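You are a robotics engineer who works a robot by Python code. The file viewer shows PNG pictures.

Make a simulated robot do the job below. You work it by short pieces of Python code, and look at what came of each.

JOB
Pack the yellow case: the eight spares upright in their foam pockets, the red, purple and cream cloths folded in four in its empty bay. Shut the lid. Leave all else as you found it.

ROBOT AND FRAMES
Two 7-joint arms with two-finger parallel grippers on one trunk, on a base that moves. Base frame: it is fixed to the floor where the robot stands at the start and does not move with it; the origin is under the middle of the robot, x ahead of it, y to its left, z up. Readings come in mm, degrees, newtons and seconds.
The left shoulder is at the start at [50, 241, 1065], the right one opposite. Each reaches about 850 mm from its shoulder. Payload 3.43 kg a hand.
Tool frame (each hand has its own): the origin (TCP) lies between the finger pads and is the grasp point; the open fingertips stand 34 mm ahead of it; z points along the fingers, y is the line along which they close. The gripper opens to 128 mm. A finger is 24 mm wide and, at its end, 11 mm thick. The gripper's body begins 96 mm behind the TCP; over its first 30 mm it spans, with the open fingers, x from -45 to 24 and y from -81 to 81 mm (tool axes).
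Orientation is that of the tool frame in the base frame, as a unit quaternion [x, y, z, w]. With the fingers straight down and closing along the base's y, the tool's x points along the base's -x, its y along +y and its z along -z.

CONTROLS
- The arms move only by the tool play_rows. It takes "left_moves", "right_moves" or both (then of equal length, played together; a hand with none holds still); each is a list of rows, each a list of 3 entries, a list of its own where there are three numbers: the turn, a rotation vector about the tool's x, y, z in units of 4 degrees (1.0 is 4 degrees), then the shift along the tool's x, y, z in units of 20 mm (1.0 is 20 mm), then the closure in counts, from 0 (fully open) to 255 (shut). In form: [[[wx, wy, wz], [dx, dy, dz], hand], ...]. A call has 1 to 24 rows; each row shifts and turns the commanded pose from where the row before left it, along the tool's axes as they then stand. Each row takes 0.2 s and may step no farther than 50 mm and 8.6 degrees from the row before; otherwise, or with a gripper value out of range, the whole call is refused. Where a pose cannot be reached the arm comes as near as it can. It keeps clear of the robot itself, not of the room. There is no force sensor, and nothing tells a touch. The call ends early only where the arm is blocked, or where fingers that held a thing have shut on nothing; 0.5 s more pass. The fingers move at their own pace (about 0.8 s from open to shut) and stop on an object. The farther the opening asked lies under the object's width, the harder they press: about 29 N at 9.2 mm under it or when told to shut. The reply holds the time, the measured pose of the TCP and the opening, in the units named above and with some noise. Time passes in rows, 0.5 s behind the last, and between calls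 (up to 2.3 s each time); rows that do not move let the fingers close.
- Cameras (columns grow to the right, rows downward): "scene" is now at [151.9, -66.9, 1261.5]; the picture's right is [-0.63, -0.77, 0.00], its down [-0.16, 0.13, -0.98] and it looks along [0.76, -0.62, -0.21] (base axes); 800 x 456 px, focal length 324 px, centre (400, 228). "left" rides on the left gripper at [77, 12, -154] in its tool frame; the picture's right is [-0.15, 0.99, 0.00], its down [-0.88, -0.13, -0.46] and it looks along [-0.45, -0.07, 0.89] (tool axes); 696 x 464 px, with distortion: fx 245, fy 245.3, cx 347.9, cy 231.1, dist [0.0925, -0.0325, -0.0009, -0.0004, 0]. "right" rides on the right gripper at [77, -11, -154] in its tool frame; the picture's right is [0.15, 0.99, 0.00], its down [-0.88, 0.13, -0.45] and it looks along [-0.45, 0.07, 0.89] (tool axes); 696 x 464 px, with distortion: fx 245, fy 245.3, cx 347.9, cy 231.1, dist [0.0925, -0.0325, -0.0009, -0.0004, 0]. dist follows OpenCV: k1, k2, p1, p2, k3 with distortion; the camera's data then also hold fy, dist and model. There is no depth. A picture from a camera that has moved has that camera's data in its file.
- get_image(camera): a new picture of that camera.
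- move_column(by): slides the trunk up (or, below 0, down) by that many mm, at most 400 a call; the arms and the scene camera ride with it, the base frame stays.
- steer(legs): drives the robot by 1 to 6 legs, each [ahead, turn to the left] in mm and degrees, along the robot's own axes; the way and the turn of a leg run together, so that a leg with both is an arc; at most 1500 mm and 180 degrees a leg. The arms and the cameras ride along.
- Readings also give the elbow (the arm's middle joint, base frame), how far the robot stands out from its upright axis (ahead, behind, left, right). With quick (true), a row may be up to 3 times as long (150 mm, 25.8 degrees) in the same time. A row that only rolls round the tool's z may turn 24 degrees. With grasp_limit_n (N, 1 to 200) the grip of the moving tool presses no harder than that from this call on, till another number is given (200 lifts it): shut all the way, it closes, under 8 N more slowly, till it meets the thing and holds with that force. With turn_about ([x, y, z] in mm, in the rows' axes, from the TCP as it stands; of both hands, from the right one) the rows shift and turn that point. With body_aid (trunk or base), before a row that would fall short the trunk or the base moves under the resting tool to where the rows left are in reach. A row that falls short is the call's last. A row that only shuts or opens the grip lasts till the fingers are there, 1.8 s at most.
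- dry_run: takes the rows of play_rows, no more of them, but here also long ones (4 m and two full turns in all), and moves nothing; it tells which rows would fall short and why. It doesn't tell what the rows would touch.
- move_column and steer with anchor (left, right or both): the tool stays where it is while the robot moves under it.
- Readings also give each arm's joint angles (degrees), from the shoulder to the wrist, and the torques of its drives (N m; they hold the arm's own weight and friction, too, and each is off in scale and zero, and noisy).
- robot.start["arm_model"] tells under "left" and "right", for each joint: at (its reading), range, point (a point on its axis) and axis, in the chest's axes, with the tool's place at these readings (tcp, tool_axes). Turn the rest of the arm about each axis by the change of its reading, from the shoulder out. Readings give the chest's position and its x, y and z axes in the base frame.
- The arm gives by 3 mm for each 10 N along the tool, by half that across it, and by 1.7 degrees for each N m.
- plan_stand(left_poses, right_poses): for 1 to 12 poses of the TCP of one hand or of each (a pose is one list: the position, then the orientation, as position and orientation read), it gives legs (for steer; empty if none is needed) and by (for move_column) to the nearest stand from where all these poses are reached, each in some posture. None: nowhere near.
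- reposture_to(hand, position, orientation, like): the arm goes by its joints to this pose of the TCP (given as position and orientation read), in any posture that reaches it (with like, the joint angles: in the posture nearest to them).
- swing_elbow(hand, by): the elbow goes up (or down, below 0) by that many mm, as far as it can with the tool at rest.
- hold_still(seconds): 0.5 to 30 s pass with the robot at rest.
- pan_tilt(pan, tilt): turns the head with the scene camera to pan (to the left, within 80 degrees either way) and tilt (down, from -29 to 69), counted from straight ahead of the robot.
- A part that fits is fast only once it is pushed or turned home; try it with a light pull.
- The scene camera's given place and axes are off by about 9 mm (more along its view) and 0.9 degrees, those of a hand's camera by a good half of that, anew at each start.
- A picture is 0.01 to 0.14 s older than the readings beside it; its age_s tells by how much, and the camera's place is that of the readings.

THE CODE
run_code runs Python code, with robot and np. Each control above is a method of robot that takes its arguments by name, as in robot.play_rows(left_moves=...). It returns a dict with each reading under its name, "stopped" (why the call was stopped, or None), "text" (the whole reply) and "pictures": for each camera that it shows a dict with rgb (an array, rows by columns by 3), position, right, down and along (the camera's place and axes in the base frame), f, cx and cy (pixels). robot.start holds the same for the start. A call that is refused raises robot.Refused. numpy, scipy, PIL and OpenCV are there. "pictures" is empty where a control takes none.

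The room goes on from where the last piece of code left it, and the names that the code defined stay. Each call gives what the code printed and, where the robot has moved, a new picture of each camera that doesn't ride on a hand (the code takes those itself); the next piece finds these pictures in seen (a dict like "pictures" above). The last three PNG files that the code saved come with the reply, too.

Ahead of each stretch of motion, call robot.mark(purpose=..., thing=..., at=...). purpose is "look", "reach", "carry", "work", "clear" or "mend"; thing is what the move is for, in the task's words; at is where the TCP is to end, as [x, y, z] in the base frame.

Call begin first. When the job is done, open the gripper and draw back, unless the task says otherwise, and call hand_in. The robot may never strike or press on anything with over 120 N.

Request:
begin()

```text
The code runs in /workdir/runs/start0.
time: 0.0
left_position: [304.0, -28.7, 1260.2]
left_orientation: [-0.002, 1.0, 0.001, 0.002]
left_grip_width: 128.0
left_joint angles: [160.3, -5.6, -112.9, 50.7, -17.8, 115.2, -121.4]
left_joint torques: [8.75, 5.99, 1.36, -4.17, 0.05, 0.0, 0.02]
left_elbow: [161.0, 192.0, 1351.0]
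right_position: [394.7, -153.2, 1233.0]
right_orientation: [0.0, 1.0, 0.001, 0.001]
right_grip_width: 128.0
right_joint angles: [162.4, 12.5, -137.1, 64.1, -22.2, 109.4, -147.7]
right_joint torques: [8.48, -0.11, 1.75, -4.1, 0.0, 0.02, 0.06]
right_elbow: [156.0, -295.0, 1352.0]
trunk travel left (down, up): [-236.0, 165.0]
robot x, y, heading: [-0.4, 0.3, 0.1]
stands out: [440.0, 280.0, 300.0, 370.0]
chest position: [0.0, 0.0, 1064.9]
chest axes: [[1.0, 0.0, 0.0], [0.0, 1.0, 0.0], [0.0, 0.0, 1.0]]
head pan, tilt: [-39.2, 12.1]
at 0 s; pictures: scene
```

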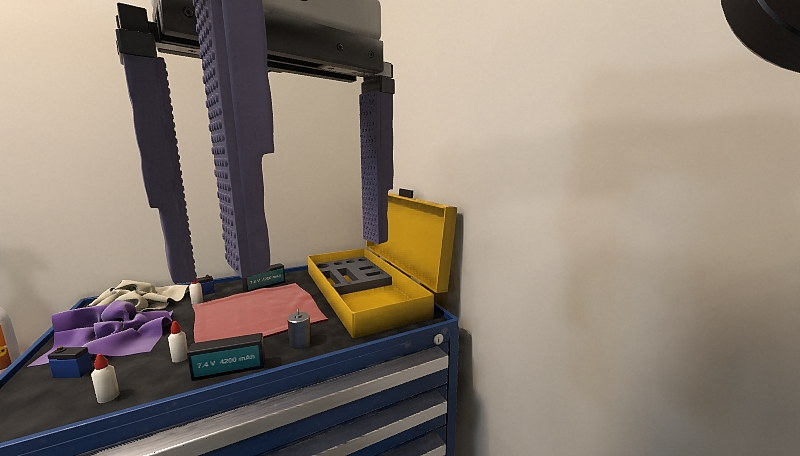

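```python
import numpy as np, cv2, json
from PIL import Image
print(robot.start.keys())
print(robot.start['arm_model'])
def save(p,name,scale=1):
    im=Image.fromarray(np.asarray(p['rgb']).astype(np.uint8))
    if scale!=1: im=im.resize((int(im.width*scale),int(im.height*scale)),Image.LANCZOS)
    im.save(name)
P={}
for c in ['left','right','scene']:
    r=robot.get_image(camera=c)
    P[c]=r['pictures'][c]
    print({k:v for k,v in P[c].items() if k!='rgb'})
    save(P[c],c+'.png',2)
print(r['text'])
```

```text
dict_keys(['stopped', 'text', 'time', 'left_position', 'left_orientation', 'left_grip_width', 'left_joint angles', 'left_joint torques', 'left_elbow', 'right_position', 'right_orientation', 'right_grip_width', 'right_joint angles', 'right_joint torques', 'right_elbow', 'trunk travel left (down, up)', 'robot x, y, heading', 'stands out', 'chest position', 'chest axes', 'head pan, tilt', 'pictures', 'arm_model'])
{'left': {'at': [160.33, -5.63, -112.93, 50.69, -17.83, 115.2, -121.42], 'range': [[-66.0, 170.0], [-23.0, 147.0], [-147.0, 147.0], [2.0, 144.0], [-164.0, 164.0], [-115.0, 115.0], [-172.0, 172.0]], 'point': [[50.0, 176.8, 0.0], [50.0, 241.2, 0.0], [81.2, 232.0, 87.2], [160.6, 192.4, 286.2], [206.9, 128.5, 344.3], [303.2, -28.9, 431.3], [303.4, -28.8, 376.3]], 'axis': [[0.0, -1.0, 0.0], [-0.9416, 0.0, 0.3366], [-0.335, 0.0981, -0.9371], [0.8801, 0.3877, -0.274], [-0.4725, 0.7713, -0.4263], [0.852, 0.5236, 0.0031], [-0.003, -0.001, 1.0]], 'slides': [False, False, False, False, False, False, False], 'tcp': [303.9, -28.7, 195.3], 'tool_axes': [[-1.0, -0.0027, -0.003], [-0.0027, 1.0, 0.001], [0.003, 0.001, -1.0]]}, 'right': {'at': [162.39, 12.48, -137.1, 64.13, -22.2, 109.35, -147.67], 'range': [[-66.0, 170.0], [-23.0, 147.0], [-147.0, 147.0], [2.0, 144.0],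 [-164.0, 164.0], [-115.0, 115.0], [-172.0, 172.0]], 'point': [[50.0, -176.7, 0.0], [50.0, -241.1, 0.0], [77.5, -261.2, 86.5], [156.4, -294.9, 286.9], [231.8, -256.2, 336.3], [394.5, -153.4, 404.1], [394.5, -153.4, 349.1]], 'axis': [[0.0, -1.0, 0.0], [0.9531, 0.0, -0.3026], [0.2954, -0.2161, 0.9306], [-0.6008, 0.7153, 0.3569], [0.7972, 0.5037, 0.3327], [-0.5343, 0.8453, 0.0006], [0.0009, 0.0012, -1.0]], 'slides': [False, False, False, False, False, False, False], 'tcp': [394.7, -153.2, 168.1], 'tool_axes': [[-1.0, 0.0007, -0.0009], [0.0007, 1.0, 0.0012], [0.0009, 0.0012, -1.0]]}}
{'position': array([ 226.6,  -17.3, 1413.3]), 'right': array([1.440e-01, 9.896e-01, 7.000e-04]), 'down': array([ 0.8795, -0.1284,  0.4582]), 'along': array([ 0.4535, -0.0654, -0.8888]), 'f': 245.0, 'cx': 347.9, 'cy': 231.1, 'fy': 245.3, 'dist': array([ 0.0925, -0.0325, -0.0009, -0.0004,  0.    ]), 'model': 'radial', 'age_s': 0.036}
{'position': array([ 317.2, -165.4, 1387.4]), 'right': array([-1.455e-01,  9.893e-01,  3.000e-04]), 'down': array([0.8803, 0.1293, 0.4565]), 'along': array([ 0.4515,  0.0667, -0.8897]), 'f': 245.0, 'cx': 347.9, 'cy': 231.1, 'fy': 245.3, 'dist': array([ 0.0925, -0.0325, -0.0009, -0.0004,  0.    ]), 'model': 'radial', 'age_s': 0.024}
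{'position': array([ 151.9,  -66.9, 1261.5]), 'right': array([-0.6321, -0.7749,  0.    ]), 'down': array([-0.1623,  0.1324, -0.9778]), 'along': array([ 0.7577, -0.6181, -0.2094]), 'f': 324.3, 'cx': 400.0, 'cy': 228.0, 'age_s': 0.035}
taken
at 0 s; pictures: left.png, right.png, scene.png
```

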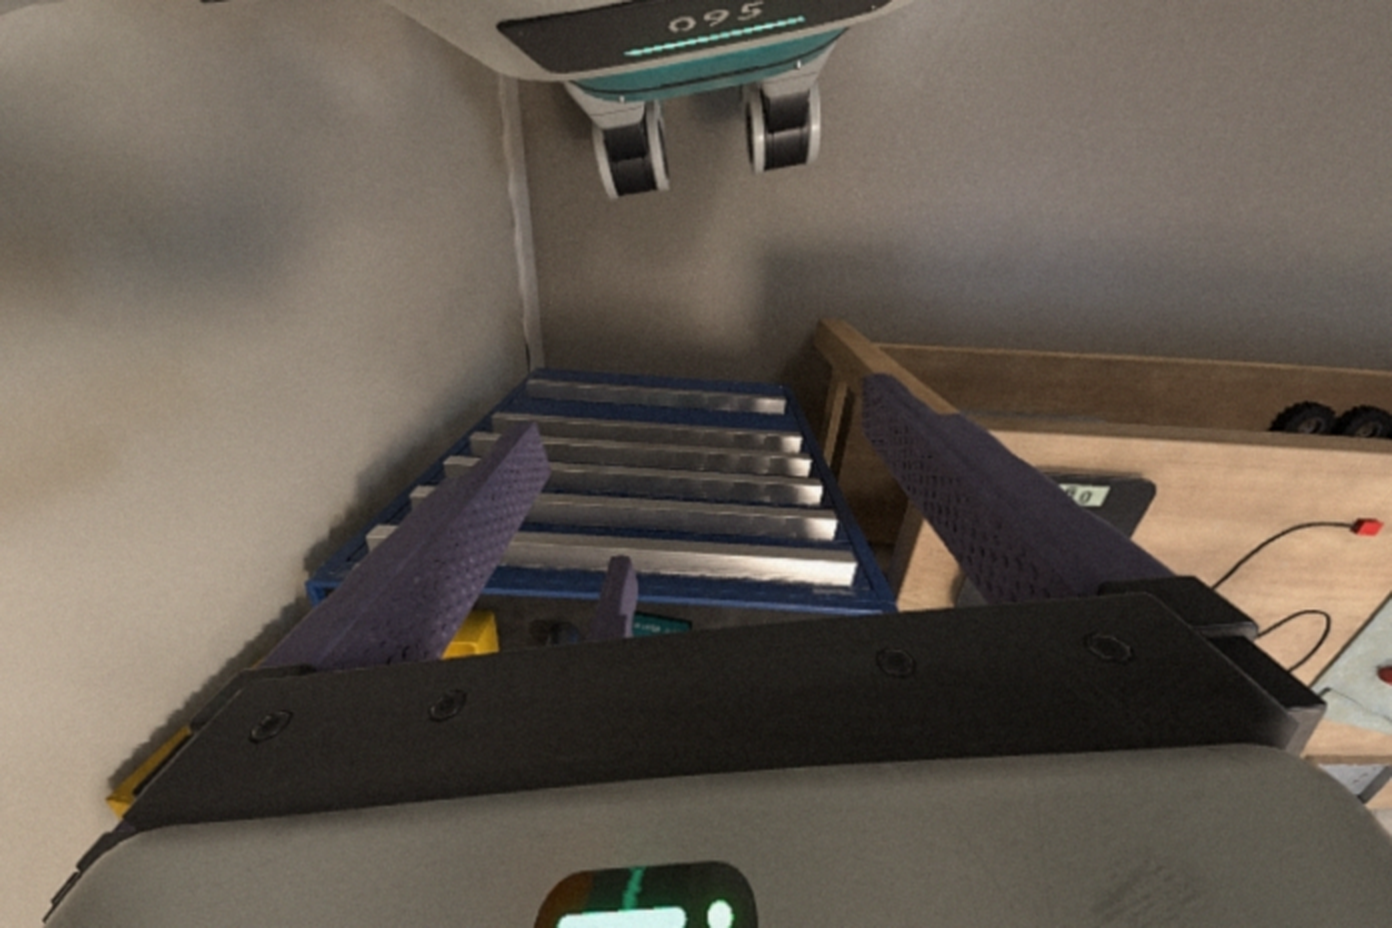

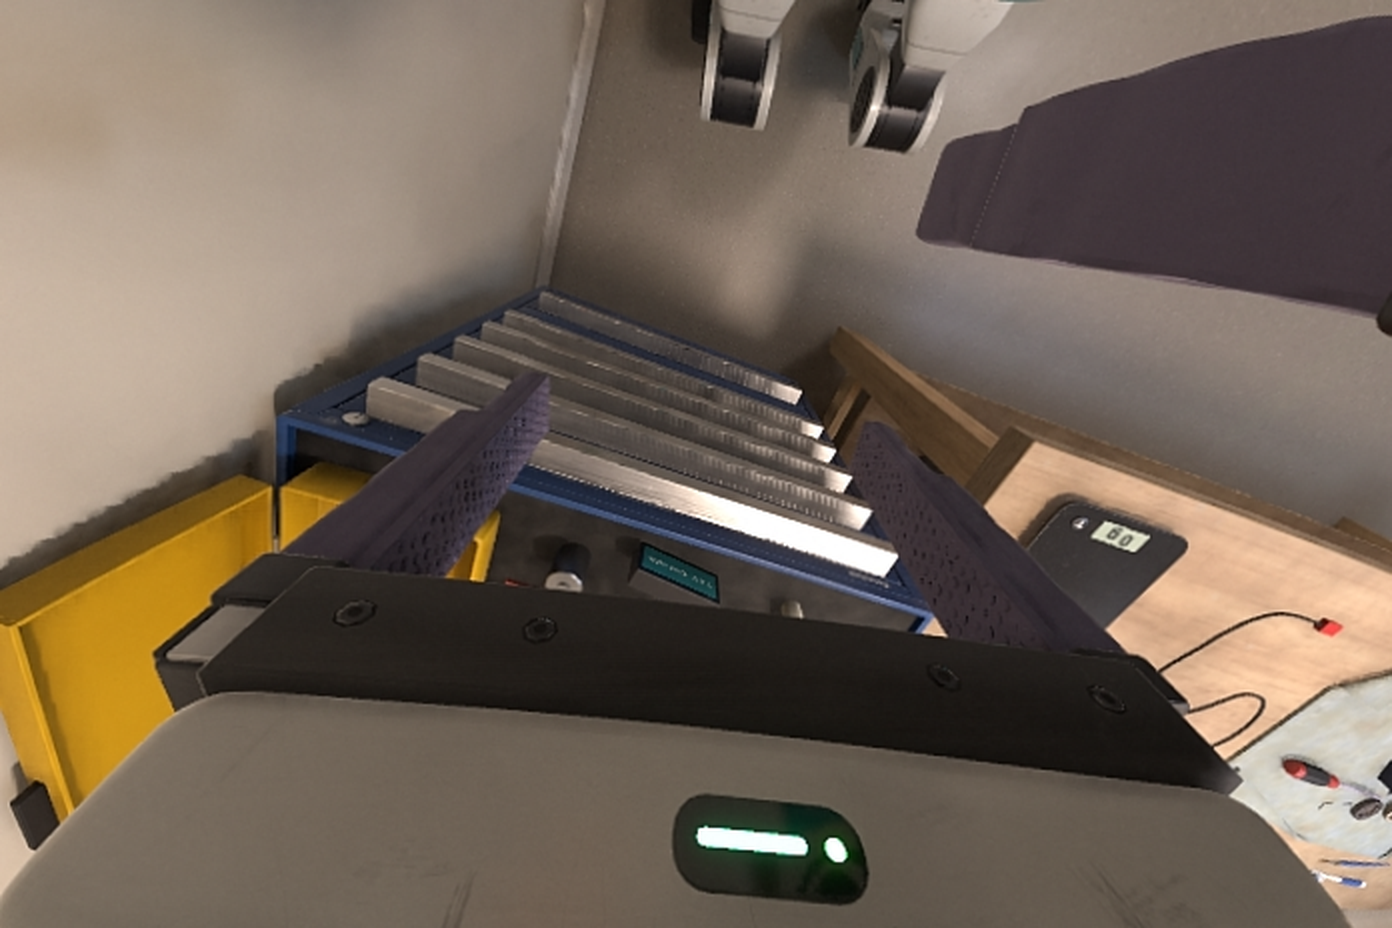

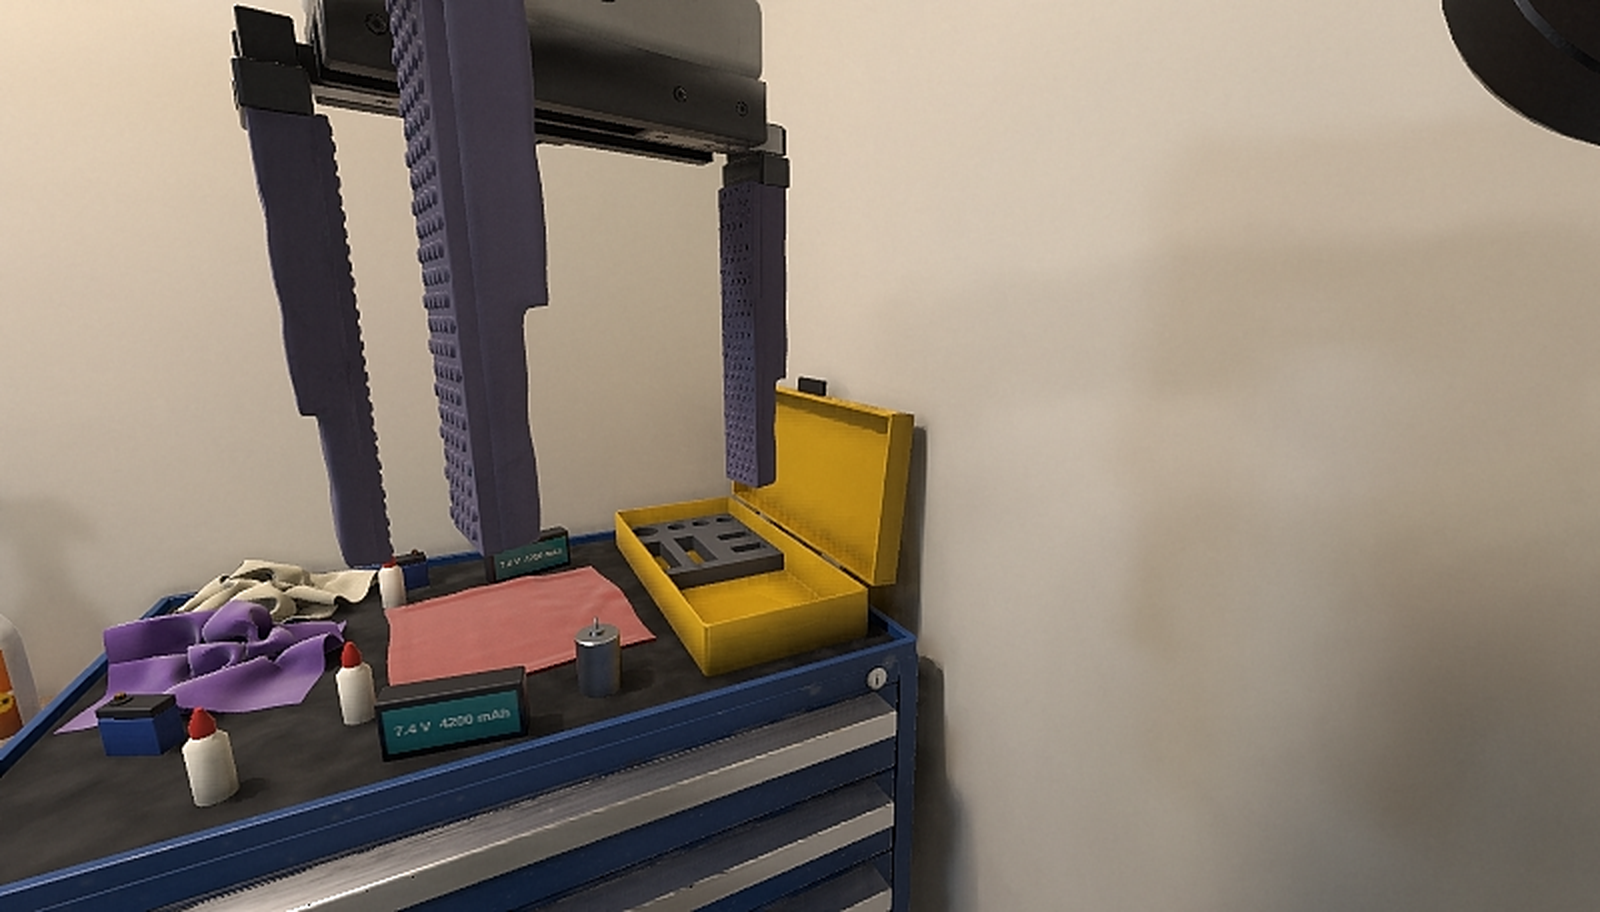

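```python
from scipy.spatial.transform import Rotation as R
def ray(p,u,v):
    if 'dist' in p and p['dist'] is not None:
        K=np.array([[p['f'],0,p['cx']],[0,p.get('fy',p['f']),p['cy']],[0,0,1.]])
        xy=cv2.undistortPointsIter(np.array([[[u,v]]],float),K,np.array(p['dist'],float),None,None,(cv2.TERM_CRITERIA_COUNT|cv2.TERM_CRITERIA_EPS,100,1e-9))[0,0]
    else:
        xy=np.array([(u-p['cx'])/p['f'],(v-p['cy'])/p['f']])
    d=xy[0]*np.array(p['right'])+xy[1]*np.array(p['down'])+np.array(p['along'])
    return np.array(p['position'],float),d/np.linalg.norm(d)
def onz(p,u,v,z):
    o,d=ray(p,u,v); return o+d*(z-o[2])/d[2]
def proj(p,X):
    X=np.atleast_2d(np.array(X,float))-p['position']
    c=np.stack([X@p['right'],X@p['down'],X@p['along']],1)
    x=c[:,0]/c[:,2];y=c[:,1]/c[:,2]
    if 'dist' in p:
        k1,k2,p1,p2,k3=p['dist'];r2=x*x+y*y;f=1+k1*r2+k2*r2*r2+k3*r2**3
        x,y=x*f+2*p1*x*y+p2*(r2+2*x*x),y*f+p1*(r2+2*y*y)+2*p2*x*y
    return np.stack([p['cx']+p['f']*x,p['cy']+p.get('fy',p['f'])*y],1)
def tri(obs):
    A=np.zeros((3,3));b=np.zeros(3);rs=[]
    for p,u,v in obs:
        o,d=ray(p,u,v);M=np.eye(3)-np.outer(d,d);A+=M;b+=M@o;rs.append((o,M))
    X=np.linalg.solve(A,b)
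    return X.round(1),[round(float(np.linalg.norm(M@(X-o))),1) for o,M in rs]
def crop(p,box,name,s=4,grid=True):
    x0,y0,x1,y1=box
    im=np.asarray(p['rgb']).astype(np.uint8)[y0:y1,x0:x1]
    im=cv2.resize(im,None,fx=s,fy=s,interpolation=cv2.INTER_CUBIC)
    if grid:
        st=20 if s>=4 else 50
        for x in range((x0//st+1)*st,x1,st):
            X=int((x-x0+0.5)*s);cv2.line(im,(X,0),(X,8),(0,255,0),1);cv2.putText(im,str(x),(X-12,20),0,0.4,(0,255,0),1)
        for y in range((y0//st+1)*st,y1,st):
            Y=int((y-y0+0.5)*s);cv2.line(im,(0,Y),(8,Y),(0,255,0),1);cv2.putText(im,str(y),(10,Y+4),0,0.4,(0,255,0),1)
    Image.fromarray(im).save(name)
P0=dict(P)
S,L,Rr=P['scene'],P['left'],P['right']
print('corner',tri([(S,458,318.5),(Rr,138.5,207),(L,153.5,291)]))
print('motor',tri([(S,298.5,310),(Rr,282.5,290.5)]))
print('case corner',tri([(S,353,312),(Rr,249,256),(L,247.5,307)]))
print('left corner',tri([(Rr,466,306),(L,447,302)]))
print('lid corner',tri([(S,456.5,207),(Rr,0,298),(L,53,400)]))
crop(S,(0,180,480,440),'a.png',3)
```

```text
corner (array([ 548.7, -526.9,  945.9]), [10.9, 4.5, 7.7])
motor (array([ 647.8, -247.3, 1015.9]), [4.9, 4.9])
case corner (array([ 581.2, -302.7, 1013.1]), [14.0, 1.9, 15.6])
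left corner (array([681.1, 156.6, 961.2]), [1.0, 1.0])
lid corner (array([ 567.8, -529. , 1169.6]), [12.7, 10.8, 7.8])
at 0 s; pictures: a.png
```

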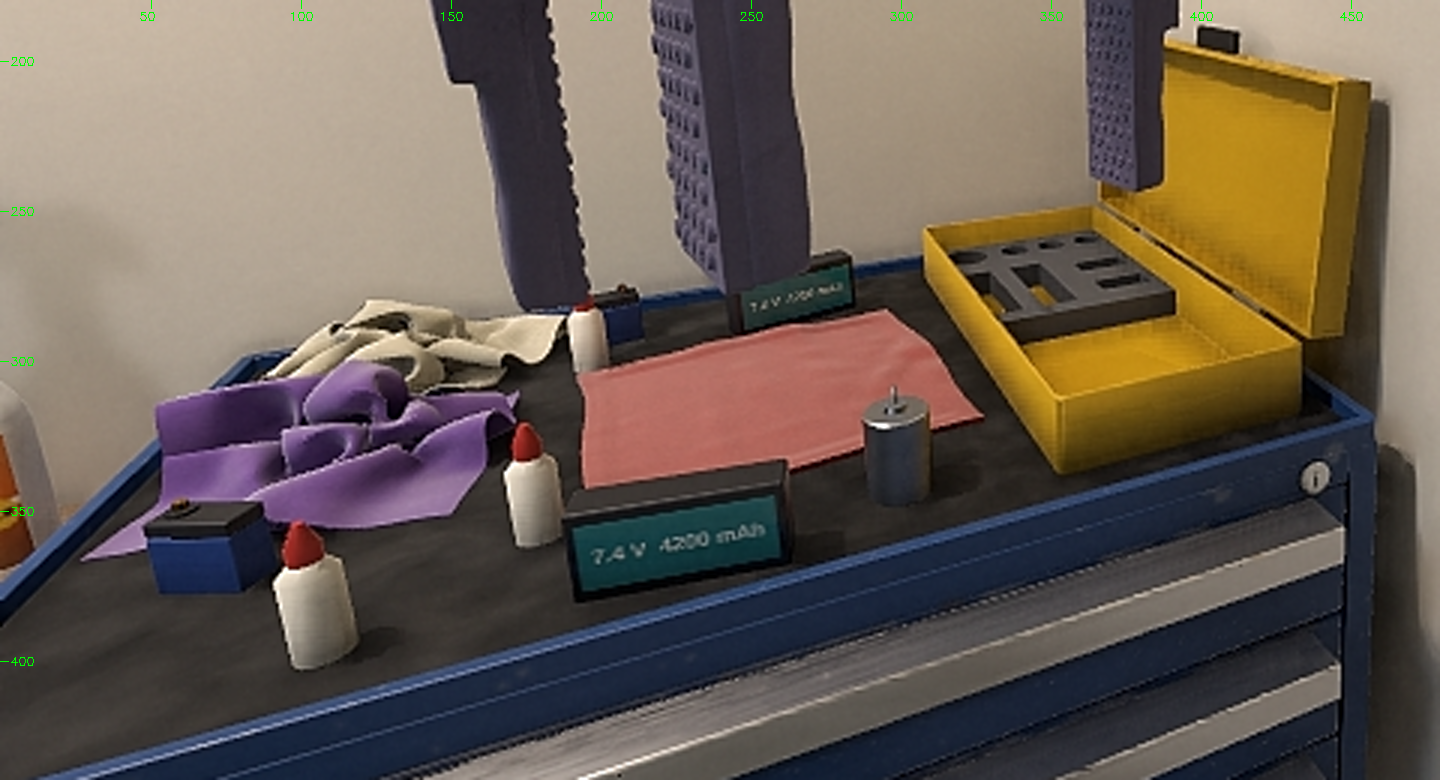

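```python
for n,(u,v,z) in dict(FR=(458,318.5,960),BL=(82,297,960),caseFL=(353,337,950),caseFR=(433,318,950),caseFLtop=(353,312,1010),caseBLtop=(307,256,1010),caseBRtop=(365,248,1010),caseFRtop=(433,293,1010),motor=(299,345,950),bat1a=(192,380,950),bat1b=(264,366,950),bot1=(107,398,950),bot2=(178,359,950),bot3=(196,303,950),servo1=(70,375,950),servo2=(205,292,950),bat2a=(248,291,950),bat2b=(285,283,950),red1=(193,304,950),red2=(296,283,950),red3=(328,318,950),red4=(195,344,950),purp=(27,366,950),purp2=(150,351,950),cream=(188,285,950)).items():
    print(n,onz(S,u,v,z).round())
print('floor')
for n,(p,u,v) in dict(cabFR=(L,265,185),cabFL=(L,393,193),wall0=(L,257,40),wall1=(L,270,183),cabFR2=(Rr,272,143),desk=(L,410,160),desk2=(Rr,420,164)).items():
    print(n,onz(p,u,v,0).round())
print('wheel',tri([(L,318,97),(Rr,368,64)]),tri([(L,393,85),(Rr,448,75)]))
print('desk corner',tri([(Rr,508,213),(L,462,207)]),tri([(Rr,664,313),(L,684,263)]))
```

```text
FR [ 527. -517.  960.]
BL [1122.   56.  960.]
caseFL [ 612. -334.  950.]
caseFR [ 572. -495.  950.]
caseFLtop [ 591. -323. 1010.]
caseBLtop [ 944. -396. 1010.]
caseBRtop [ 913. -558. 1010.]
caseFRtop [ 562. -483. 1010.]
motor [ 648. -249.  950.]
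bat1a [659. -94. 950.]
bat1b [ 627. -185.  950.]
bot1 [689.  -2. 950.]
bot2 [732. -85. 950.]
bot3 [ 951. -138.  950.]
servo1 [785.  43. 950.]
servo2 [1008. -164.  950.]
bat2a [ 949. -246.  950.]
bat2b [ 944. -333.  950.]
red1 [ 950. -133.  950.]
red2 [ 926. -355.  950.]
red3 [ 705. -332.  950.]
red4 [ 764. -112.  950.]
purp [857.  97. 950.]
purp2 [787. -51. 950.]
cream [1085. -139.  950.]
floor
cabFR [ 578. -557.    0.]
cabFL [733. 183.   0.]
wall0 [ -61. -385.    0.]
wall1 [ 571. -525.    0.]
cabFR2 [ 562. -534.    0.]
desk [556. 286.   0.]
desk2 [553. 272.   0.]
wheel (array([ 200.6, -117.3,  410. ]), [2.9, 2.9]) (array([201.9, 138.2, 445.5]), [0.6, 0.6])
desk corner (array([481.4, 216.2, 871.2]), [2.1, 2.1]) (array([711.6, 762.3, 865.3]), [6.7, 6.7])
at 0 s; pictures: none, as the robot has not moved
```

```python
for n,(p,u,v) in dict(rw=(L,318,97),rwo=(L,300,80),lw=(L,393,85),lwo=(L,410,70),rw2=(Rr,368,64),lw2=(Rr,448,75)).items():
    print(n,onz(p,u,v,60).round(),onz(p,u,v,0).round())
AM=robot.start['arm_model']
def fk(hand,q,chest=np.array([0,0,1064.9]),axes=np.eye(3)):
    m=AM[hand];Rm=np.eye(3);t=np.zeros(3);pts=[];axs=[]
    for i in range(7):
        p=np.array(m['point'][i]);a=np.array(m['axis'][i]);a=a/np.linalg.norm(a)
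        pts.append(Rm@p+t);axs.append(Rm@a)
        Ri=R.from_rotvec(a*np.radians(q[i]-m['at'][i])).as_matrix()
        t=t+Rm@(p-Ri@p);Rm=Rm@Ri
    tcp=Rm@np.array(m['tcp'])+t;Rt=Rm@np.array(m['tool_axes']).T
    A=np.array(axes).T
    return A@tcp+chest,A@Rt,np.array(pts)@A.T+chest,np.array(axs)@A.T
for h in ['left','right']:
    t,Rt,pts,axs=fk(h,[0]*7);print(h,t.round(),Rt.round(2),pts.round(),axs.round(2),sep='\n')
def downR(yaw):  # yaw 0: closing along base y, camera on robot's side
    return R.from_euler('z',yaw,degrees=True)*R.from_quat([0,1,0,0])
def pose(p,Rr_): return list(map(float,p))+list(map(float,Rr_.as_quat()))
try:
    r=robot.plan_stand(right_poses=[pose([900,-480,1020],downR(-11)),pose([650,-250,990],downR(-11)),pose([1000,-170,990],downR(-11))],left_poses=[pose([1060,0,990],downR(-11)),pose([690,0,990],downR(-11))])
    print(r['text'])
except Exception as e: print(e)
r=robot.dry_run(right_moves=[[[0,0,0],[-5,-2,3],0]]);print(r['text'],r.keys())
```

```text
rw [ 188. -154.   60.] [ 187. -160.    0.]
rwo [ 112. -222.   60.] [ 107. -231.    0.]
lw [193. 201.  60.] [191. 210.   0.]
lwo [148. 279.  60.] [145. 292.   0.]
rw2 [162. -98.  60.] [155. -95.   0.]
lw2 [154. 262.  60.] [147. 281.   0.]
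left
[ 50. 241. 219.]
[[-1. -0. -0.]
 [-0.  1.  0.]
 [ 0.  0. -1.]]
[[  50.  177. 1065.]
 [  50.  241. 1065.]
 [  50.  241.  972.]
 [  70.  241.  755.]
 [  50.  241.  659.]
 [  50.  241.  455.]
 [  50.  241.  400.]]
[[ 0. -1.  0.]
 [ 1.  0. -0.]
 [ 0. -0.  1.]
 [ 0. -1. -0.]
 [-0. -0.  1.]
 [ 0. -1. -0.]
 [ 0. -0.  1.]]
right
[  50. -241.  219.]
[[-1. -0.  0.]
 [-0.  1.  0.]
 [-0.  0. -1.]]
[[  50. -177. 1065.]
 [  50. -241. 1065.]
 [  50. -241.  972.]
 [  70. -241.  755.]
 [  50. -241.  659.]
 [  50. -241.  455.]
 [  50. -241.  400.]]
[[ 0. -1.  0.]
 [-1.  0.  0.]
 [-0. -0. -1.]
 [ 0. -1. -0.]
 [ 0. -0. -1.]
 [ 0. -1. -0.]
 [ 0.  0. -1.]]
legs: None
by: None
every row is in reach dict_keys(['stopped', 'text', 'every row is in reach', 'pictures'])
at 0 s; pictures: scene
```

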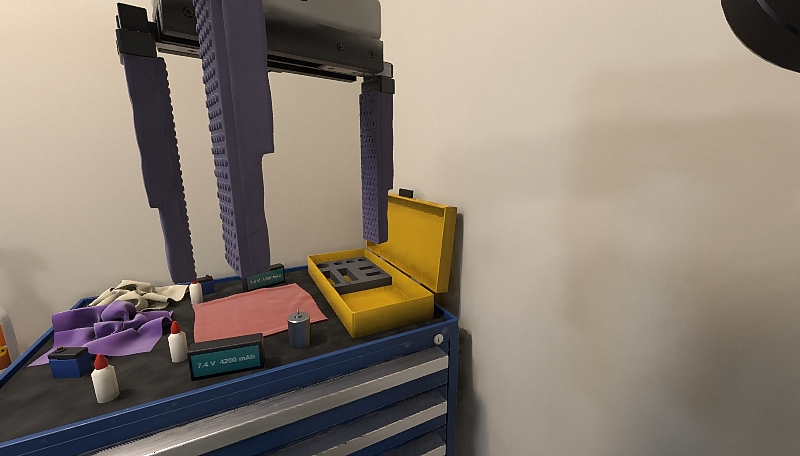

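```python
def ps(rp=None,lp=None):
    kw={}
    if rp: kw['right_poses']=[pose(p,downR(-11)) for p in rp]
    if lp: kw['left_poses']=[pose(p,downR(-11)) for p in lp]
    try:
        r=robot.plan_stand(**kw);print(rp,lp,r['text'].replace('\n',' | '))
    except Exception as e: print(e)
ps([[900,-480,1020]])
ps([[1000,-170,990]])
ps(None,[[1060,0,990]])
ps(None,[[1000,-170,990]])
ps([[950,-290,990]])
ps([[950,-290,990],[900,-480,1020]])
ps([[900,-480,1020]],[[950,-20,990]])
ps([[900,-480,1020],[650,-250,990]],[[1000,-20,990]])
```

```text
[[900, -480, 1020]] None legs: [[0.0, -33.7], [270.4, 0.0], [0.0, 93.7]] | by: 100.0
[[1000, -170, 990]] None legs: [[300.0, 0.0], [0.0, 60.0]] | by: 100.0
None [[1060, 0, 990]] legs: [[300.0, 0.0], [0.0, -60.0]] | by: 100.0
None [[1000, -170, 990]] legs: [[300.0, 0.0], [0.0, -90.0]] | by: 100.0
[[950, -290, 990]] None legs: [[300.0, 0.0], [0.0, 30.0]] | by: 100.0
[[950, -290, 990], [900, -480, 1020]] None legs: [[300.0, 0.0], [0.0, 30.0]] | by: 100.0
[[900, -480, 1020]] [[950, -20, 990]] legs: None | by: None
[[900, -480, 1020], [650, -250, 990]] [[1000, -20, 990]] legs: None | by: None
at 0 s; pictures: scene
```

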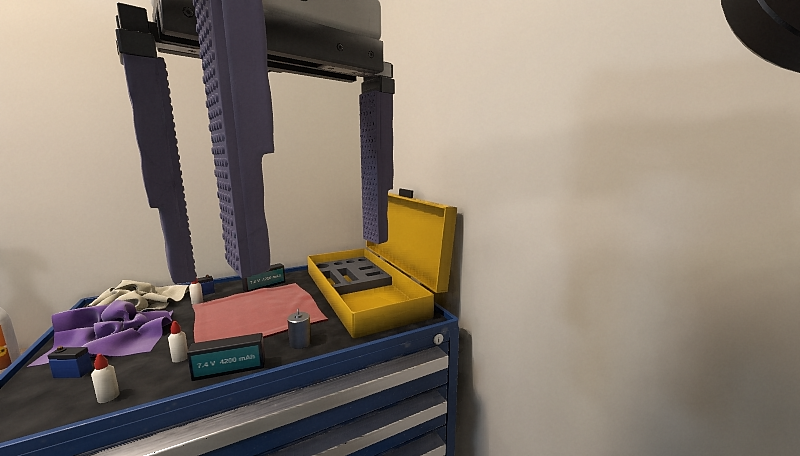

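```python
robot.mark(purpose="reach",thing="spares on the cabinet",at=[395,-153,1398])
r=robot.move_column(by=165);print(r['text'])
robot.mark(purpose="look",thing="room for the base at the cabinet",at=[395,-153,1398])
r=robot.pan_tilt(pan=-11,tilt=62);print(r['text'])
P1={c:robot.get_image(camera=c)['pictures'][c] for c in ['scene','left','right']}
save(P1['scene'],'scene.png',2)
```

```text
time: 2.5
left_position: [303.9, -28.7, 1424.8]
left_orientation: [-0.002, 1.0, 0.0, 0.002]
left_grip_width: 128.0
left_joint angles: [160.4, -5.5, -112.9, 51.0, -17.9, 115.0, -121.3]
left_joint torques: [8.18, 5.48, 1.17, -4.38, 0.09, 0.07, -0.02]
left_elbow: [160.0, 193.0, 1516.0]
right_position: [394.4, -153.5, 1397.0]
right_orientation: [0.001, 1.0, 0.001, 0.001]
right_grip_width: 128.0
right_joint angles: [162.5, 12.6, -137.2, 64.5, -22.1, 109.1, -147.6]
right_joint torques: [8.79, -0.36, 1.89, -4.59, 0.08, 0.08, 0.03]
right_elbow: [156.0, -295.0, 1517.0]
trunk travel left (down, up): [-401.0, 0.0]
robot x, y, heading: [-0.4, 0.3, 0.1]
stands out: [440.0, 280.0, 300.0, 370.0]
chest position: [-0.0, -0.2, 1229.8]
chest axes: [[1.0, 0.0, 0.0], [0.0, 1.0, 0.0002], [0.0, -0.0002, 1.0]]
head pan, tilt: [-39.2, 12.1]
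time: 4.1
left_position: [303.8, -28.6, 1424.9]
left_orientation: [-0.002, 1.0, 0.001, 0.002]
left_grip_width: 128.0
left_joint angles: [160.3, -5.6, -112.9, 50.8, -17.8, 115.1, -121.4]
left_joint torques: [8.69, 5.7, 1.29, -4.19, 0.07, 0.01, 0.02]
left_elbow: [161.0, 193.0, 1516.0]
right_position: [394.4, -153.1, 1397.5]
right_orientation: [0.0, 1.0, 0.001, 0.001]
right_grip_width: 128.0
right_joint angles: [162.5, 12.5, -137.2, 64.3, -22.1, 109.2, -147.7]
right_joint torques: [8.71, 0.09, 1.76, -4.2, 0.05, 0.01, 0.09]
right_elbow: [156.0, -295.0, 1517.0]
trunk travel left (down, up): [-401.0, 0.0]
robot x, y, heading: [-0.4, 0.3, 0.1]
stands out: [440.0, 280.0, 300.0, 370.0]
chest position: [-0.0, -0.0, 1229.8]
chest axes: [[1.0, 0.0, 0.0], [0.0, 1.0, 0.0], [0.0, 0.0, 1.0]]
head pan, tilt: [-11.0, 61.9]
at 4 s; pictures: scene, scene.png
```

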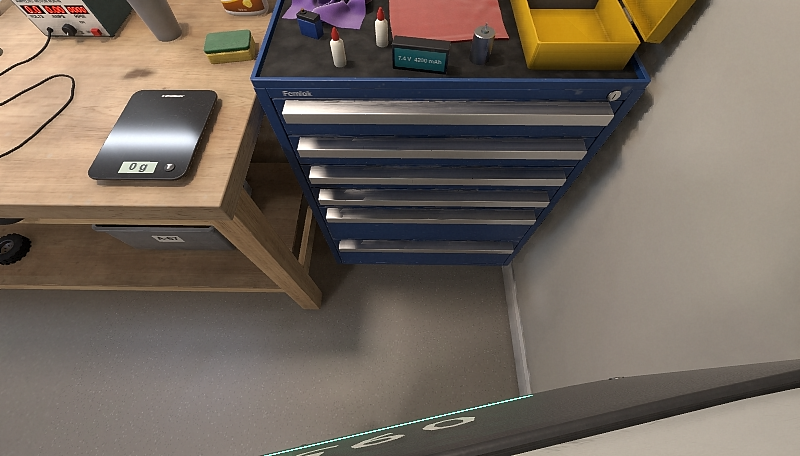

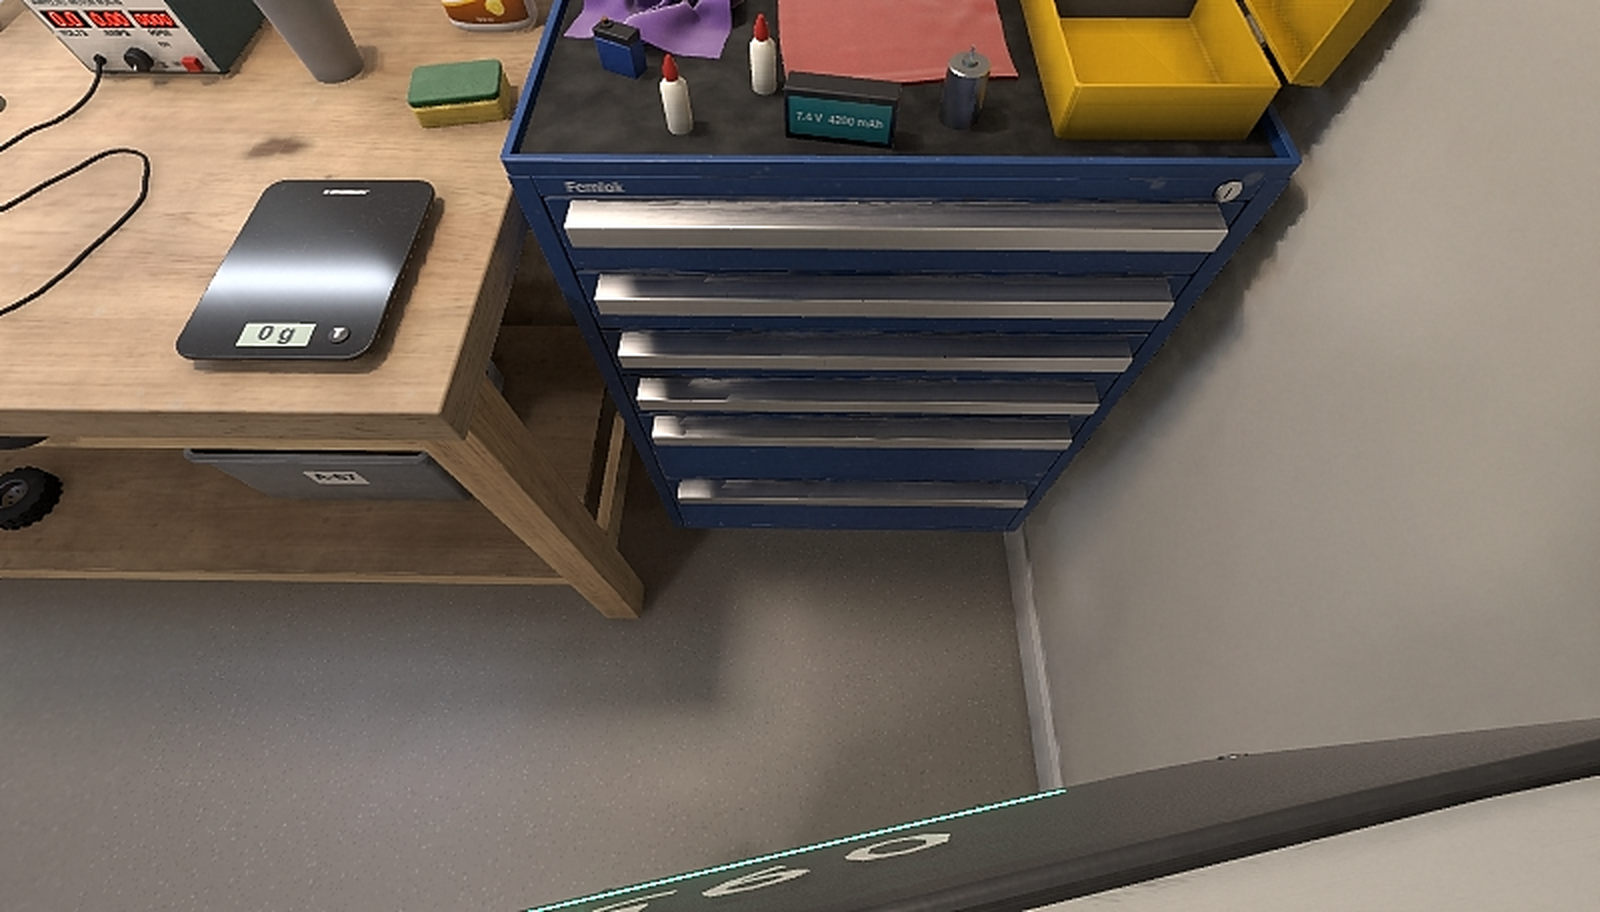

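```python
S1=P1['scene'];print({k:v for k,v in S1.items() if k!='rgb'})
print('FR',tri([(S,458,318.5),(S1,650.5,79)]))
print('motor',tri([(S,298.5,309.5),(S1,486,22)]))
print('caseFLtop',tri([(S,353,312),(S1,538.5,41.5)]),'bot',tri([(S,353,337),(S1,528.5,68)]))
print('caseFRtop',tri([(S,433,293),(S1,640,42.5)]))
print('bot1 tip',tri([(S,100,354),(S1,334.5,26.5)]))
print('bot2 tip',tri([(S,175,321),(S1,380,6.5)]))
print('red3',tri([(S,328,318),(S1,508.5,38)]))
for n,(u,v,z) in dict(FR=(650.5,79,960),FL=(250.5,78,960),fFL=(342,263,0),fFR=(508,265,0),desk=(221,206,870),desk2=(0,205,870),leg=(320,309,0),wall=(518,394,0),wall2=(502,267,0),h=(284,114,880)).items():
    print(n,onz(S1,u,v,z).round())
save(P1['left'],'left.png',2);save(P1['right'],'right.png',2)
```

```text
{'position': array([ 139.1,  -13.5, 1344.6]), 'right': array([-0.1912, -0.9816,  0.    ]), 'down': array([-0.866 ,  0.1687, -0.4708]), 'along': array([ 0.4621, -0.09  , -0.8823]), 'f': 324.3, 'cx': 400.0, 'cy': 228.0, 'age_s': 0.02}
FR (array([ 680.9, -709.8,  837.1]), [6.2, 6.2])
motor (array([ 733.1, -290.3,  978.3]), [8.3, 8.3])
caseFLtop (array([ 682.6, -382.7,  961.8]), [7.3, 7.3]) bot (array([ 659.4, -367.2,  923.4]), [8.0, 8.0])
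caseFRtop (array([ 660.5, -589.8,  951.4]), [6.0, 6.0])
bot1 tip (array([ 719.5,   -6.1, 1007.4]), [8.6, 8.6])
bot2 tip (array([783.6, -95.7, 998.8]), [8.1, 8.1])
red3 (array([ 769.5, -368.5,  917.9]), [6.8, 6.8])
FR [ 550. -548.  960.]
FL [689. 151. 960.]
fFL [720. 136.   0.]
fFR [ 570. -585.    0.]
desk [489. 232. 870.]
desk2 [564. 606. 870.]
leg [533. 248.   0.]
wall [  78. -445.    0.]
wall2 [ 566. -555.    0.]
h [680. 117. 880.]
at 4 s; pictures: left.png, right.png
```

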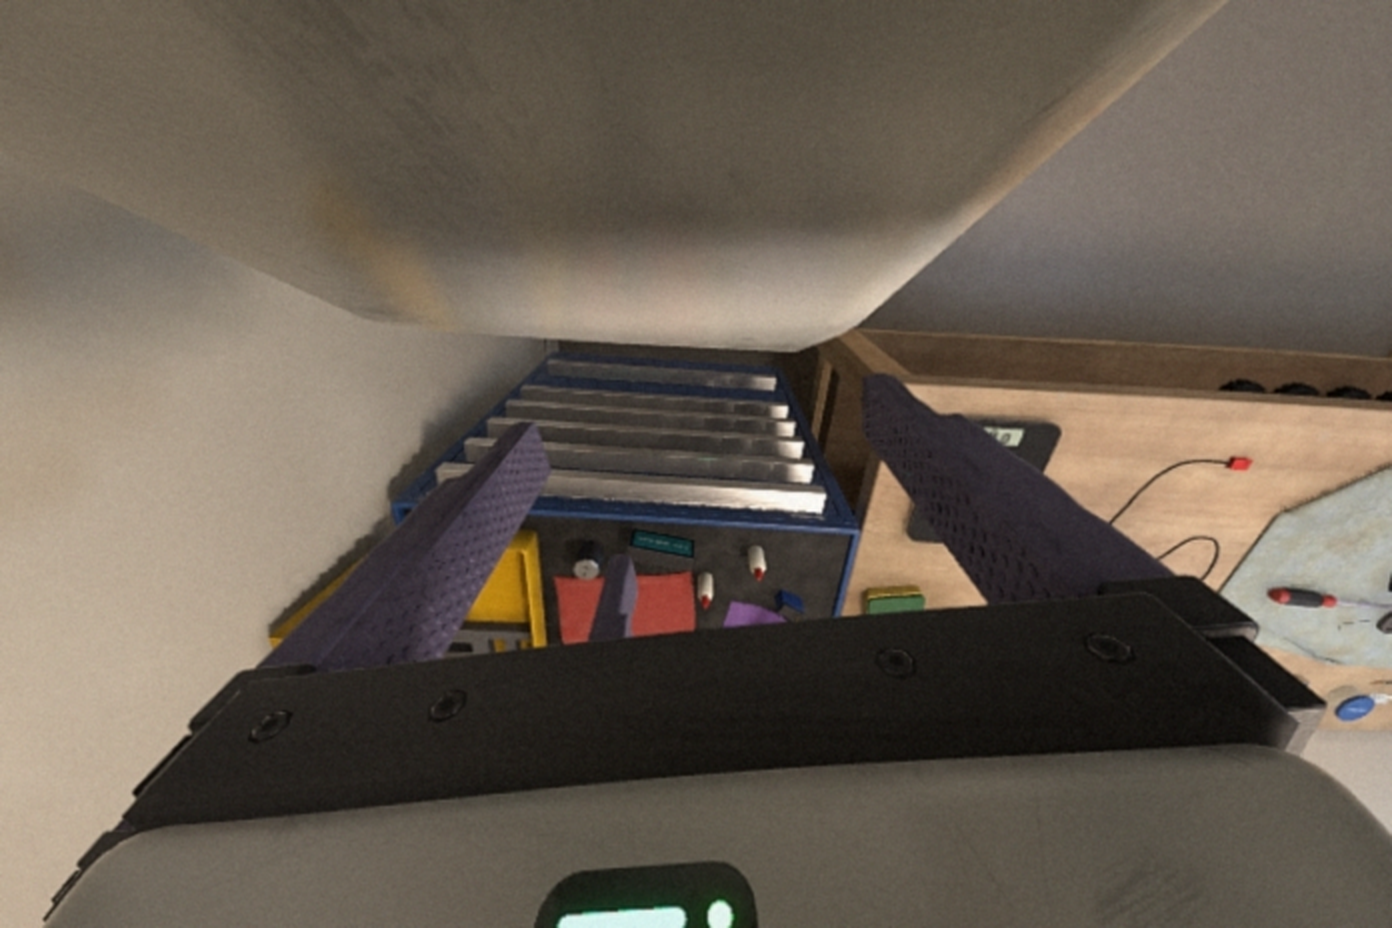

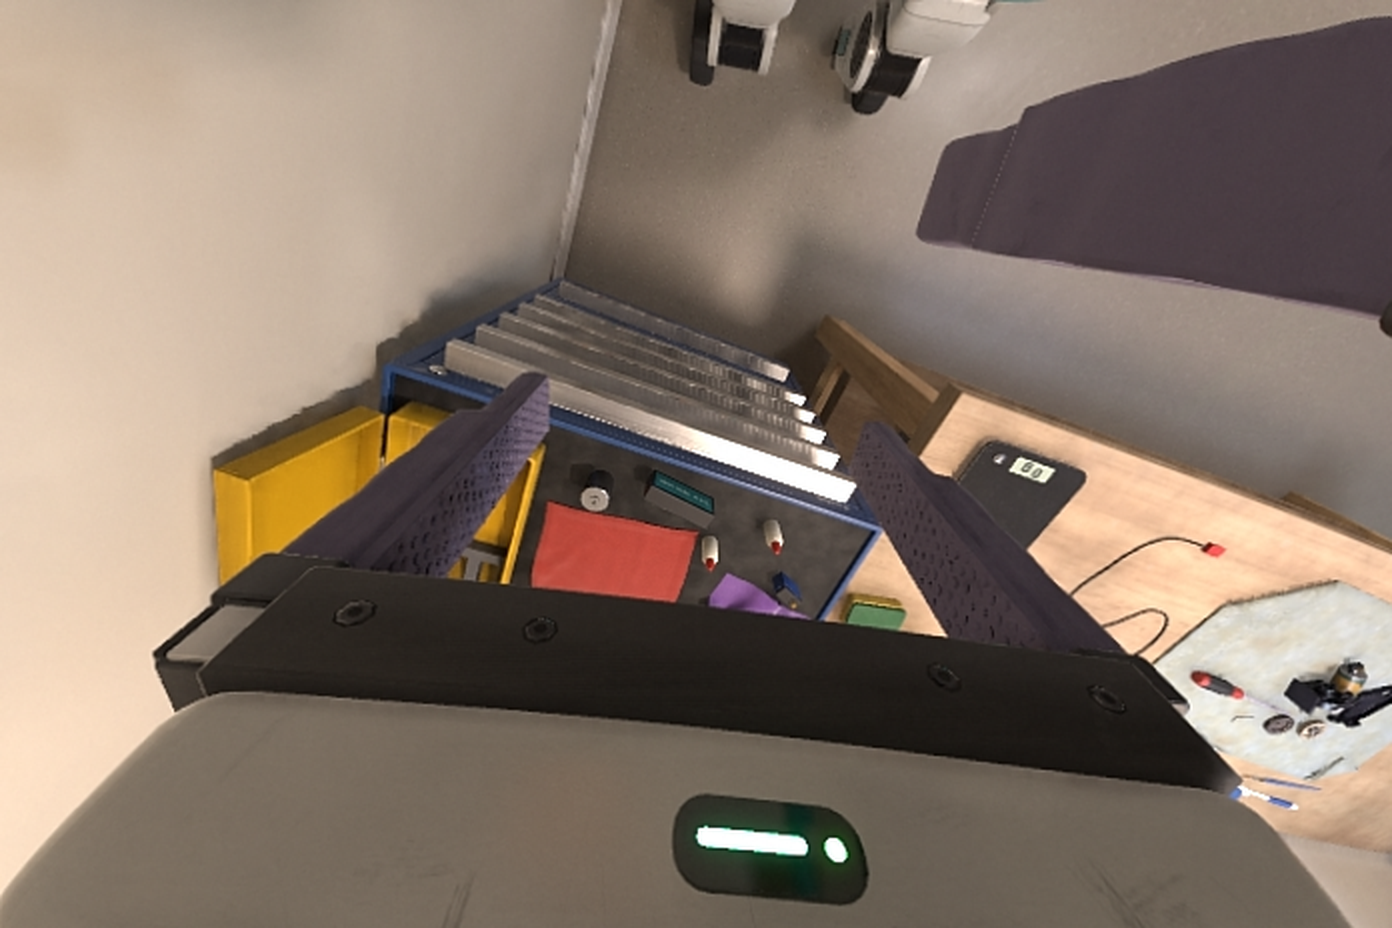

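```python
R1=P1['right']
for n,(u,v,z) in dict(rw=(351,42,80),lw=(433,56,80),rk=(372,36,500),lk=(448,48,500),rk0=(372,36,400),rwo=(345,30,100),lwo=(425,50,100)).items(): print(n,onz(R1,u,v,z).round())
print('knee start',onz(Rr,368,64,410).round())
from scipy.optimize import least_squares
def fkq(hand,q):
    m=AM[hand];Rm=np.eye(3);t=np.zeros(3);pts=[];axs=[]
    for i in range(7):
        p=PT[hand][i];a=AX[hand][i]
        pts.append(Rm@p+t);axs.append(Rm@a)
        th=np.radians(q[i]-m['at'][i]);K=KK[hand][i]
        Ri=np.eye(3)+np.sin(th)*K+(1-np.cos(th))*K@K
        t=t+Rm@(p-Ri@p);Rm=Rm@Ri
    return Rm@np.array(m['tcp'])+t,Rm@TA[hand],np.array(pts),np.array(axs)
PT={h:np.array(AM[h]['point']) for h in AM};AX={h:np.array(AM[h]['axis'])/np.linalg.norm(AM[h]['axis'],axis=1)[:,None] for h in AM}
KK={h:[np.array([[0,-a[2],a[1]],[a[2],0,-a[0]],[-a[1],a[0],0]]) for a in AX[h]] for h in AM}
TA={h:R.from_matrix(np.array(AM[h]['tool_axes']).T).as_matrix() for h in AM}
RNG={h:np.array(AM[h]['range']) for h in AM}
def ik_all(hand,p,Rm,sw=np.arange(-180,180,10)):
    """analytic IK in chest frame; returns list of (swivel,q,elbow,margin). swivel 0 = elbow down, + = outward"""
    s=1 if hand=='left' else -1
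    Sh=np.array([50,241.15*s,0]);W=np.array(p)-236*Rm[:,2];d=W-Sh;D=np.linalg.norm(d)
    l1=np.hypot(310,20);l2=np.hypot(300,20)
    if D>l1+l2-0.5: return []
    al=np.arccos(np.clip((l1**2+D*D-l2**2)/(2*l1*D),-1,1));be=np.pi-np.arccos(np.clip((l1**2+l2**2-D*D)/(2*l1*l2),-1,1))
    q4=be+np.arctan2(20,310)+np.arctan2(20,300)
    u=d/D;dn=np.array([0,0,-1.])+u*u[2];dn/=np.linalg.norm(dn);ou=np.cross(u,dn)*s
    out=[]
    Ry=lambda t:np.array([[np.cos(t),0,np.sin(t)],[0,1,0],[-np.sin(t),0,np.cos(t)]])
    e0=np.array([20,0,-310.]);w0=e0+Ry(-q4)@np.array([-20,0,-300.])
    u0=w0/np.linalg.norm(w0);v0=e0-u0*(e0@u0);v0/=np.linalg.norm(v0);F0=np.stack([u0,v0,np.cross(u0,v0)],1)
    for a in sw:
        v=dn*np.cos(np.radians(a))+ou*np.sin(np.radians(a));F=np.stack([u,v,np.cross(u,v)],1);R3=F@F0.T
        E=Sh+R3@e0
        e=R.from_matrix(R3).as_euler('YXZ',degrees=True)
        c1=[(e[0],e[1],e[2]),(e[0]+180,180-e[1],e[2]+180)]
        Rw=(R3@Ry(-q4)).T@Rm@np.diag([-1,1,-1.])
        w=R.from_matrix(Rw).as_euler('ZYZ',degrees=True)
        c2=[(w[0],w[1],w[2]),(w[0]+180,-w[1],w[2]+180)]
        for x in c1:
            for y in c2:
                q=np.array([-x[0],s*x[1],s*x[2],np.degrees(q4),s*y[0],-y[1],s*y[2]]);q=(q+180)%360-180
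                mg=np.minimum(q-RNG[hand][:,0],RNG[hand][:,1]-q).min()
                out.append((a,q,E,mg))
    return out
import warnings;warnings.filterwarnings('ignore')
for h in ['left','right']:
    t,Rt,_,_=fkq(h,AM[h]['at'])
    sol=ik_all(h,t,Rt,np.arange(-180,180,1));b=min(sol,key=lambda s:np.abs(s[1]-AM[h]['at']).max());print(b,AM[h]['at'])
```

```text
rw [  76. -185.   80.]
lw [ 74. 212.  80.]
rk [ 120. -113.  500.]
lk [116. 147. 500.]
rk0 [ 101. -108.  400.]
rwo [  42. -218.  100.]
lwo [ 61. 162. 100.]
knee start [ 203. -116.  410.]
(np.int64(155), array([ 160.28615273,   -5.60848957, -112.81407306,   50.70531017,
        -17.91272874,  115.20404843, -121.35260527]), array([160.76204772, 192.50648016, 286.12161184]), np.float64(-0.2040484338837132)) [160.33, -5.63, -112.93, 50.69, -17.83, 115.2, -121.42]
(np.int64(147), array([ 162.27878889,   12.59504125, -136.84156817,   64.13349733,
        -22.39979461,  109.40849094, -147.51922632]), array([ 156.89391246, -295.39706932,  286.58497335]), np.float64(5.5915090565199534)) [162.39, 12.48, -137.1, 64.13, -22.2, 109.35, -147.67]
at 4 s; pictures: none, as the robot has not moved
```

```python
def toolR(yaw=0,tilt=0,side=0):
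    # yaw about vertical (0: closing along y); tilt>0: fingers point forward (along yawed x); side>0: fingers point to left
    return R.from_euler('z',yaw,degrees=True)*R.from_euler('y',-tilt,degrees=True)*R.from_euler('x',side,degrees=True)*R.from_quat([0,1,0,0])
def table(stand,tasks,mmin=4):
    a0,b0,hd=stand;Rz=R.from_euler('z',hd,degrees=True).as_matrix()
    for n,h,p,Rt in tasks:
        pc=Rz.T@(np.array(p)-[a0,b0,1230]);sol=ik_all(h,pc,Rz.T@Rt.as_matrix(),np.arange(-60,180,5))
        ok=[(s[0],(Rz@s[2]+[a0,b0,1230]).round()) for s in sol if s[3]>mmin]
        okw=[o for o in ok if o[1][1]>90]
        print('  ',n,h,'ok',(ok[0][0],ok[-1][0]) if ok else None,'wall-ok',[int(o[0]) for o in okw] if len(okw)<len(ok) else 'all')
T=[('pock far','right',(350,90,1030),toolR(0)),('pock near','right',(220,170,1030),toolR(0)),('bay','right',(110,135,1010),toolR(0)),('bay t20','right',(110,135,1010),toolR(0,20)),('bay hi','right',(110,135,1120),toolR(0)),('bay','left',(110,135,1010),toolR(0)),
('motor','right',(50,310,990),toolR(0)),('bat2','right',(360,330,990),toolR(0)),('servo2','right',(390,460,990),toolR(0)),('servo2 t20','right',(390,460,990),toolR(0,20)),('servo1','right',(130,620,990),toolR(0)),('bot1','right',(50,560,990),toolR(0)),
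('cream','left',(420,600,985),toolR(0)),('redfar','left',(330,480,985),toolR(0)),('rednear','left',(130,470,985),toolR(0)),('redfar','right',(340,250,985),toolR(0)),('rednear','right',(130,240,985),toolR(0))]
for st in [(-245,465,0),(-245,465,15),(-220,480,10),(-300,465,0)]:
    print(st);table(st,T)
```

```text
(-245, 465, 0)
   pock far right ok (np.int64(-60), np.int64(130)) wall-ok [-60, -60, -55, -55, -50, -50]
   pock near right ok (np.int64(70), np.int64(135)) wall-ok []
   bay right ok (np.int64(70), np.int64(145)) wall-ok []
   bay t20 right ok None wall-ok all
   bay hi right ok (np.int64(80), np.int64(135)) wall-ok []
   bay left ok None wall-ok all
   motor right ok (np.int64(70), np.int64(135)) wall-ok []
   bat2 right ok (np.int64(40), np.int64(140)) wall-ok all
   servo2 right ok None wall-ok all
   servo2 t20 right ok (np.int64(10), np.int64(145)) wall-ok all
   servo1 right ok (np.int64(55), np.int64(125)) wall-ok all
   bot1 right ok (np.int64(65), np.int64(150)) wall-ok all
   cream left ok None wall-ok all
   redfar left ok (np.int64(30), np.int64(145)) wall-ok all
   rednear left ok (np.int64(65), np.int64(160)) wall-ok all
   redfar right ok (np.int64(50), np.int64(135)) wall-ok [50, 50, 55, 55, 60, 60, 65, 65, 70, 70, 75, 75, 80, 80, 85, 85, 95, 95, 100, 100, 105, 105, 110, 110, 115, 115, 120, 120, 125, 125, 130, 130, 135, 135]
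   rednear right ok (np.int64(70), np.int64(130)) wall-ok []
(-245, 465, 15)
   pock far right ok (np.int64(65), np.int64(155)) wall-ok [155]
   pock near right ok (np.int64(70), np.int64(145)) wall-ok []
   bay right ok (np.int64(70), np.int64(145)) wall-ok []
   bay t20 right ok None wall-ok all
   bay hi right ok (np.int64(80), np.int64(130)) wall-ok []
   bay left ok None wall-ok all
   motor right ok None wall-ok all
   bat2 right ok (np.int64(55), np.int64(130)) wall-ok all
   servo2 right ok (np.int64(35), np.int64(140)) wall-ok all
   servo2 t20 right ok (np.int64(-15), np.int64(140)) wall-ok all
   servo1 right ok (np.int64(60), np.int64(165)) wall-ok all
   bot1 right ok (np.int64(65), np.int64(170)) wall-ok all
   cream left ok None wall-ok all
   redfar left ok None wall-ok all
   rednear left ok (np.int64(60), np.int64(150)) wall-ok all
   redfar right ok (np.int64(60), np.int64(140)) wall-ok [130, 130, 135, 135, 140, 140]
   rednear right ok (np.int64(70), np.int64(145)) wall-ok []
(-220, 480, 10)
   pock far right ok (np.int64(65), np.int64(150)) wall-ok [150]
   pock near right ok (np.int64(70), np.int64(145)) wall-ok []
   bay right ok (np.int64(70), np.int64(145)) wall-ok []
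   bay t20 right ok None wall-ok all
   bay hi right ok (np.int64(80), np.int64(130)) wall-ok []
   bay left ok None wall-ok all
   motor right ok None wall-ok all
   bat2 right ok (np.int64(60), np.int64(135)) wall-ok all
   servo2 right ok (np.int64(40), np.int64(140)) wall-ok all
   servo2 t20 right ok (np.int64(-10), np.int64(140)) wall-ok all
   servo1 right ok (np.int64(65), np.int64(155)) wall-ok all
   bot1 right ok (np.int64(65), np.int64(165)) wall-ok all
   cream left ok None wall-ok all
   redfar left ok (np.int64(70), np.int64(110)) wall-ok all
   rednear left ok (np.int64(65), np.int64(160)) wall-ok all
   redfar right ok (np.int64(60), np.int64(135)) wall-ok [130, 130, 135, 135]
   rednear right ok (np.int64(70), np.int64(145)) wall-ok []
(-300, 465, 0)
   pock far right ok None wall-ok all
   pock near right ok (np.int64(65), np.int64(125)) wall-ok []
   bay right ok (np.int64(70), np.int64(140)) wall-ok []
   bay t20 right ok (np.int64(50), np.int64(145)) wall-ok []
   bay hi right ok (np.int64(80), np.int64(135)) wall-ok []
   bay left ok None wall-ok all
   motor right ok (np.int64(70), np.int64(135)) wall-ok [135, 135]
   bat2 right ok None wall-ok all
   servo2 right ok None wall-ok all
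   servo2 t20 right ok (np.int64(25), np.int64(145)) wall-ok all
   servo1 right ok (np.int64(65), np.int64(115)) wall-ok all
   bot1 right ok (np.int64(65), np.int64(150)) wall-ok all
   cream left ok None wall-ok all
   redfar left ok None wall-ok all
   rednear left ok (np.int64(60), np.int64(155)) wall-ok all
   redfar right ok (np.int64(-60), np.int64(140)) wall-ok all
   rednear right ok (np.int64(65), np.int64(125)) wall-ok []
at 4 s; pictures: none, as the robot has not moved
```

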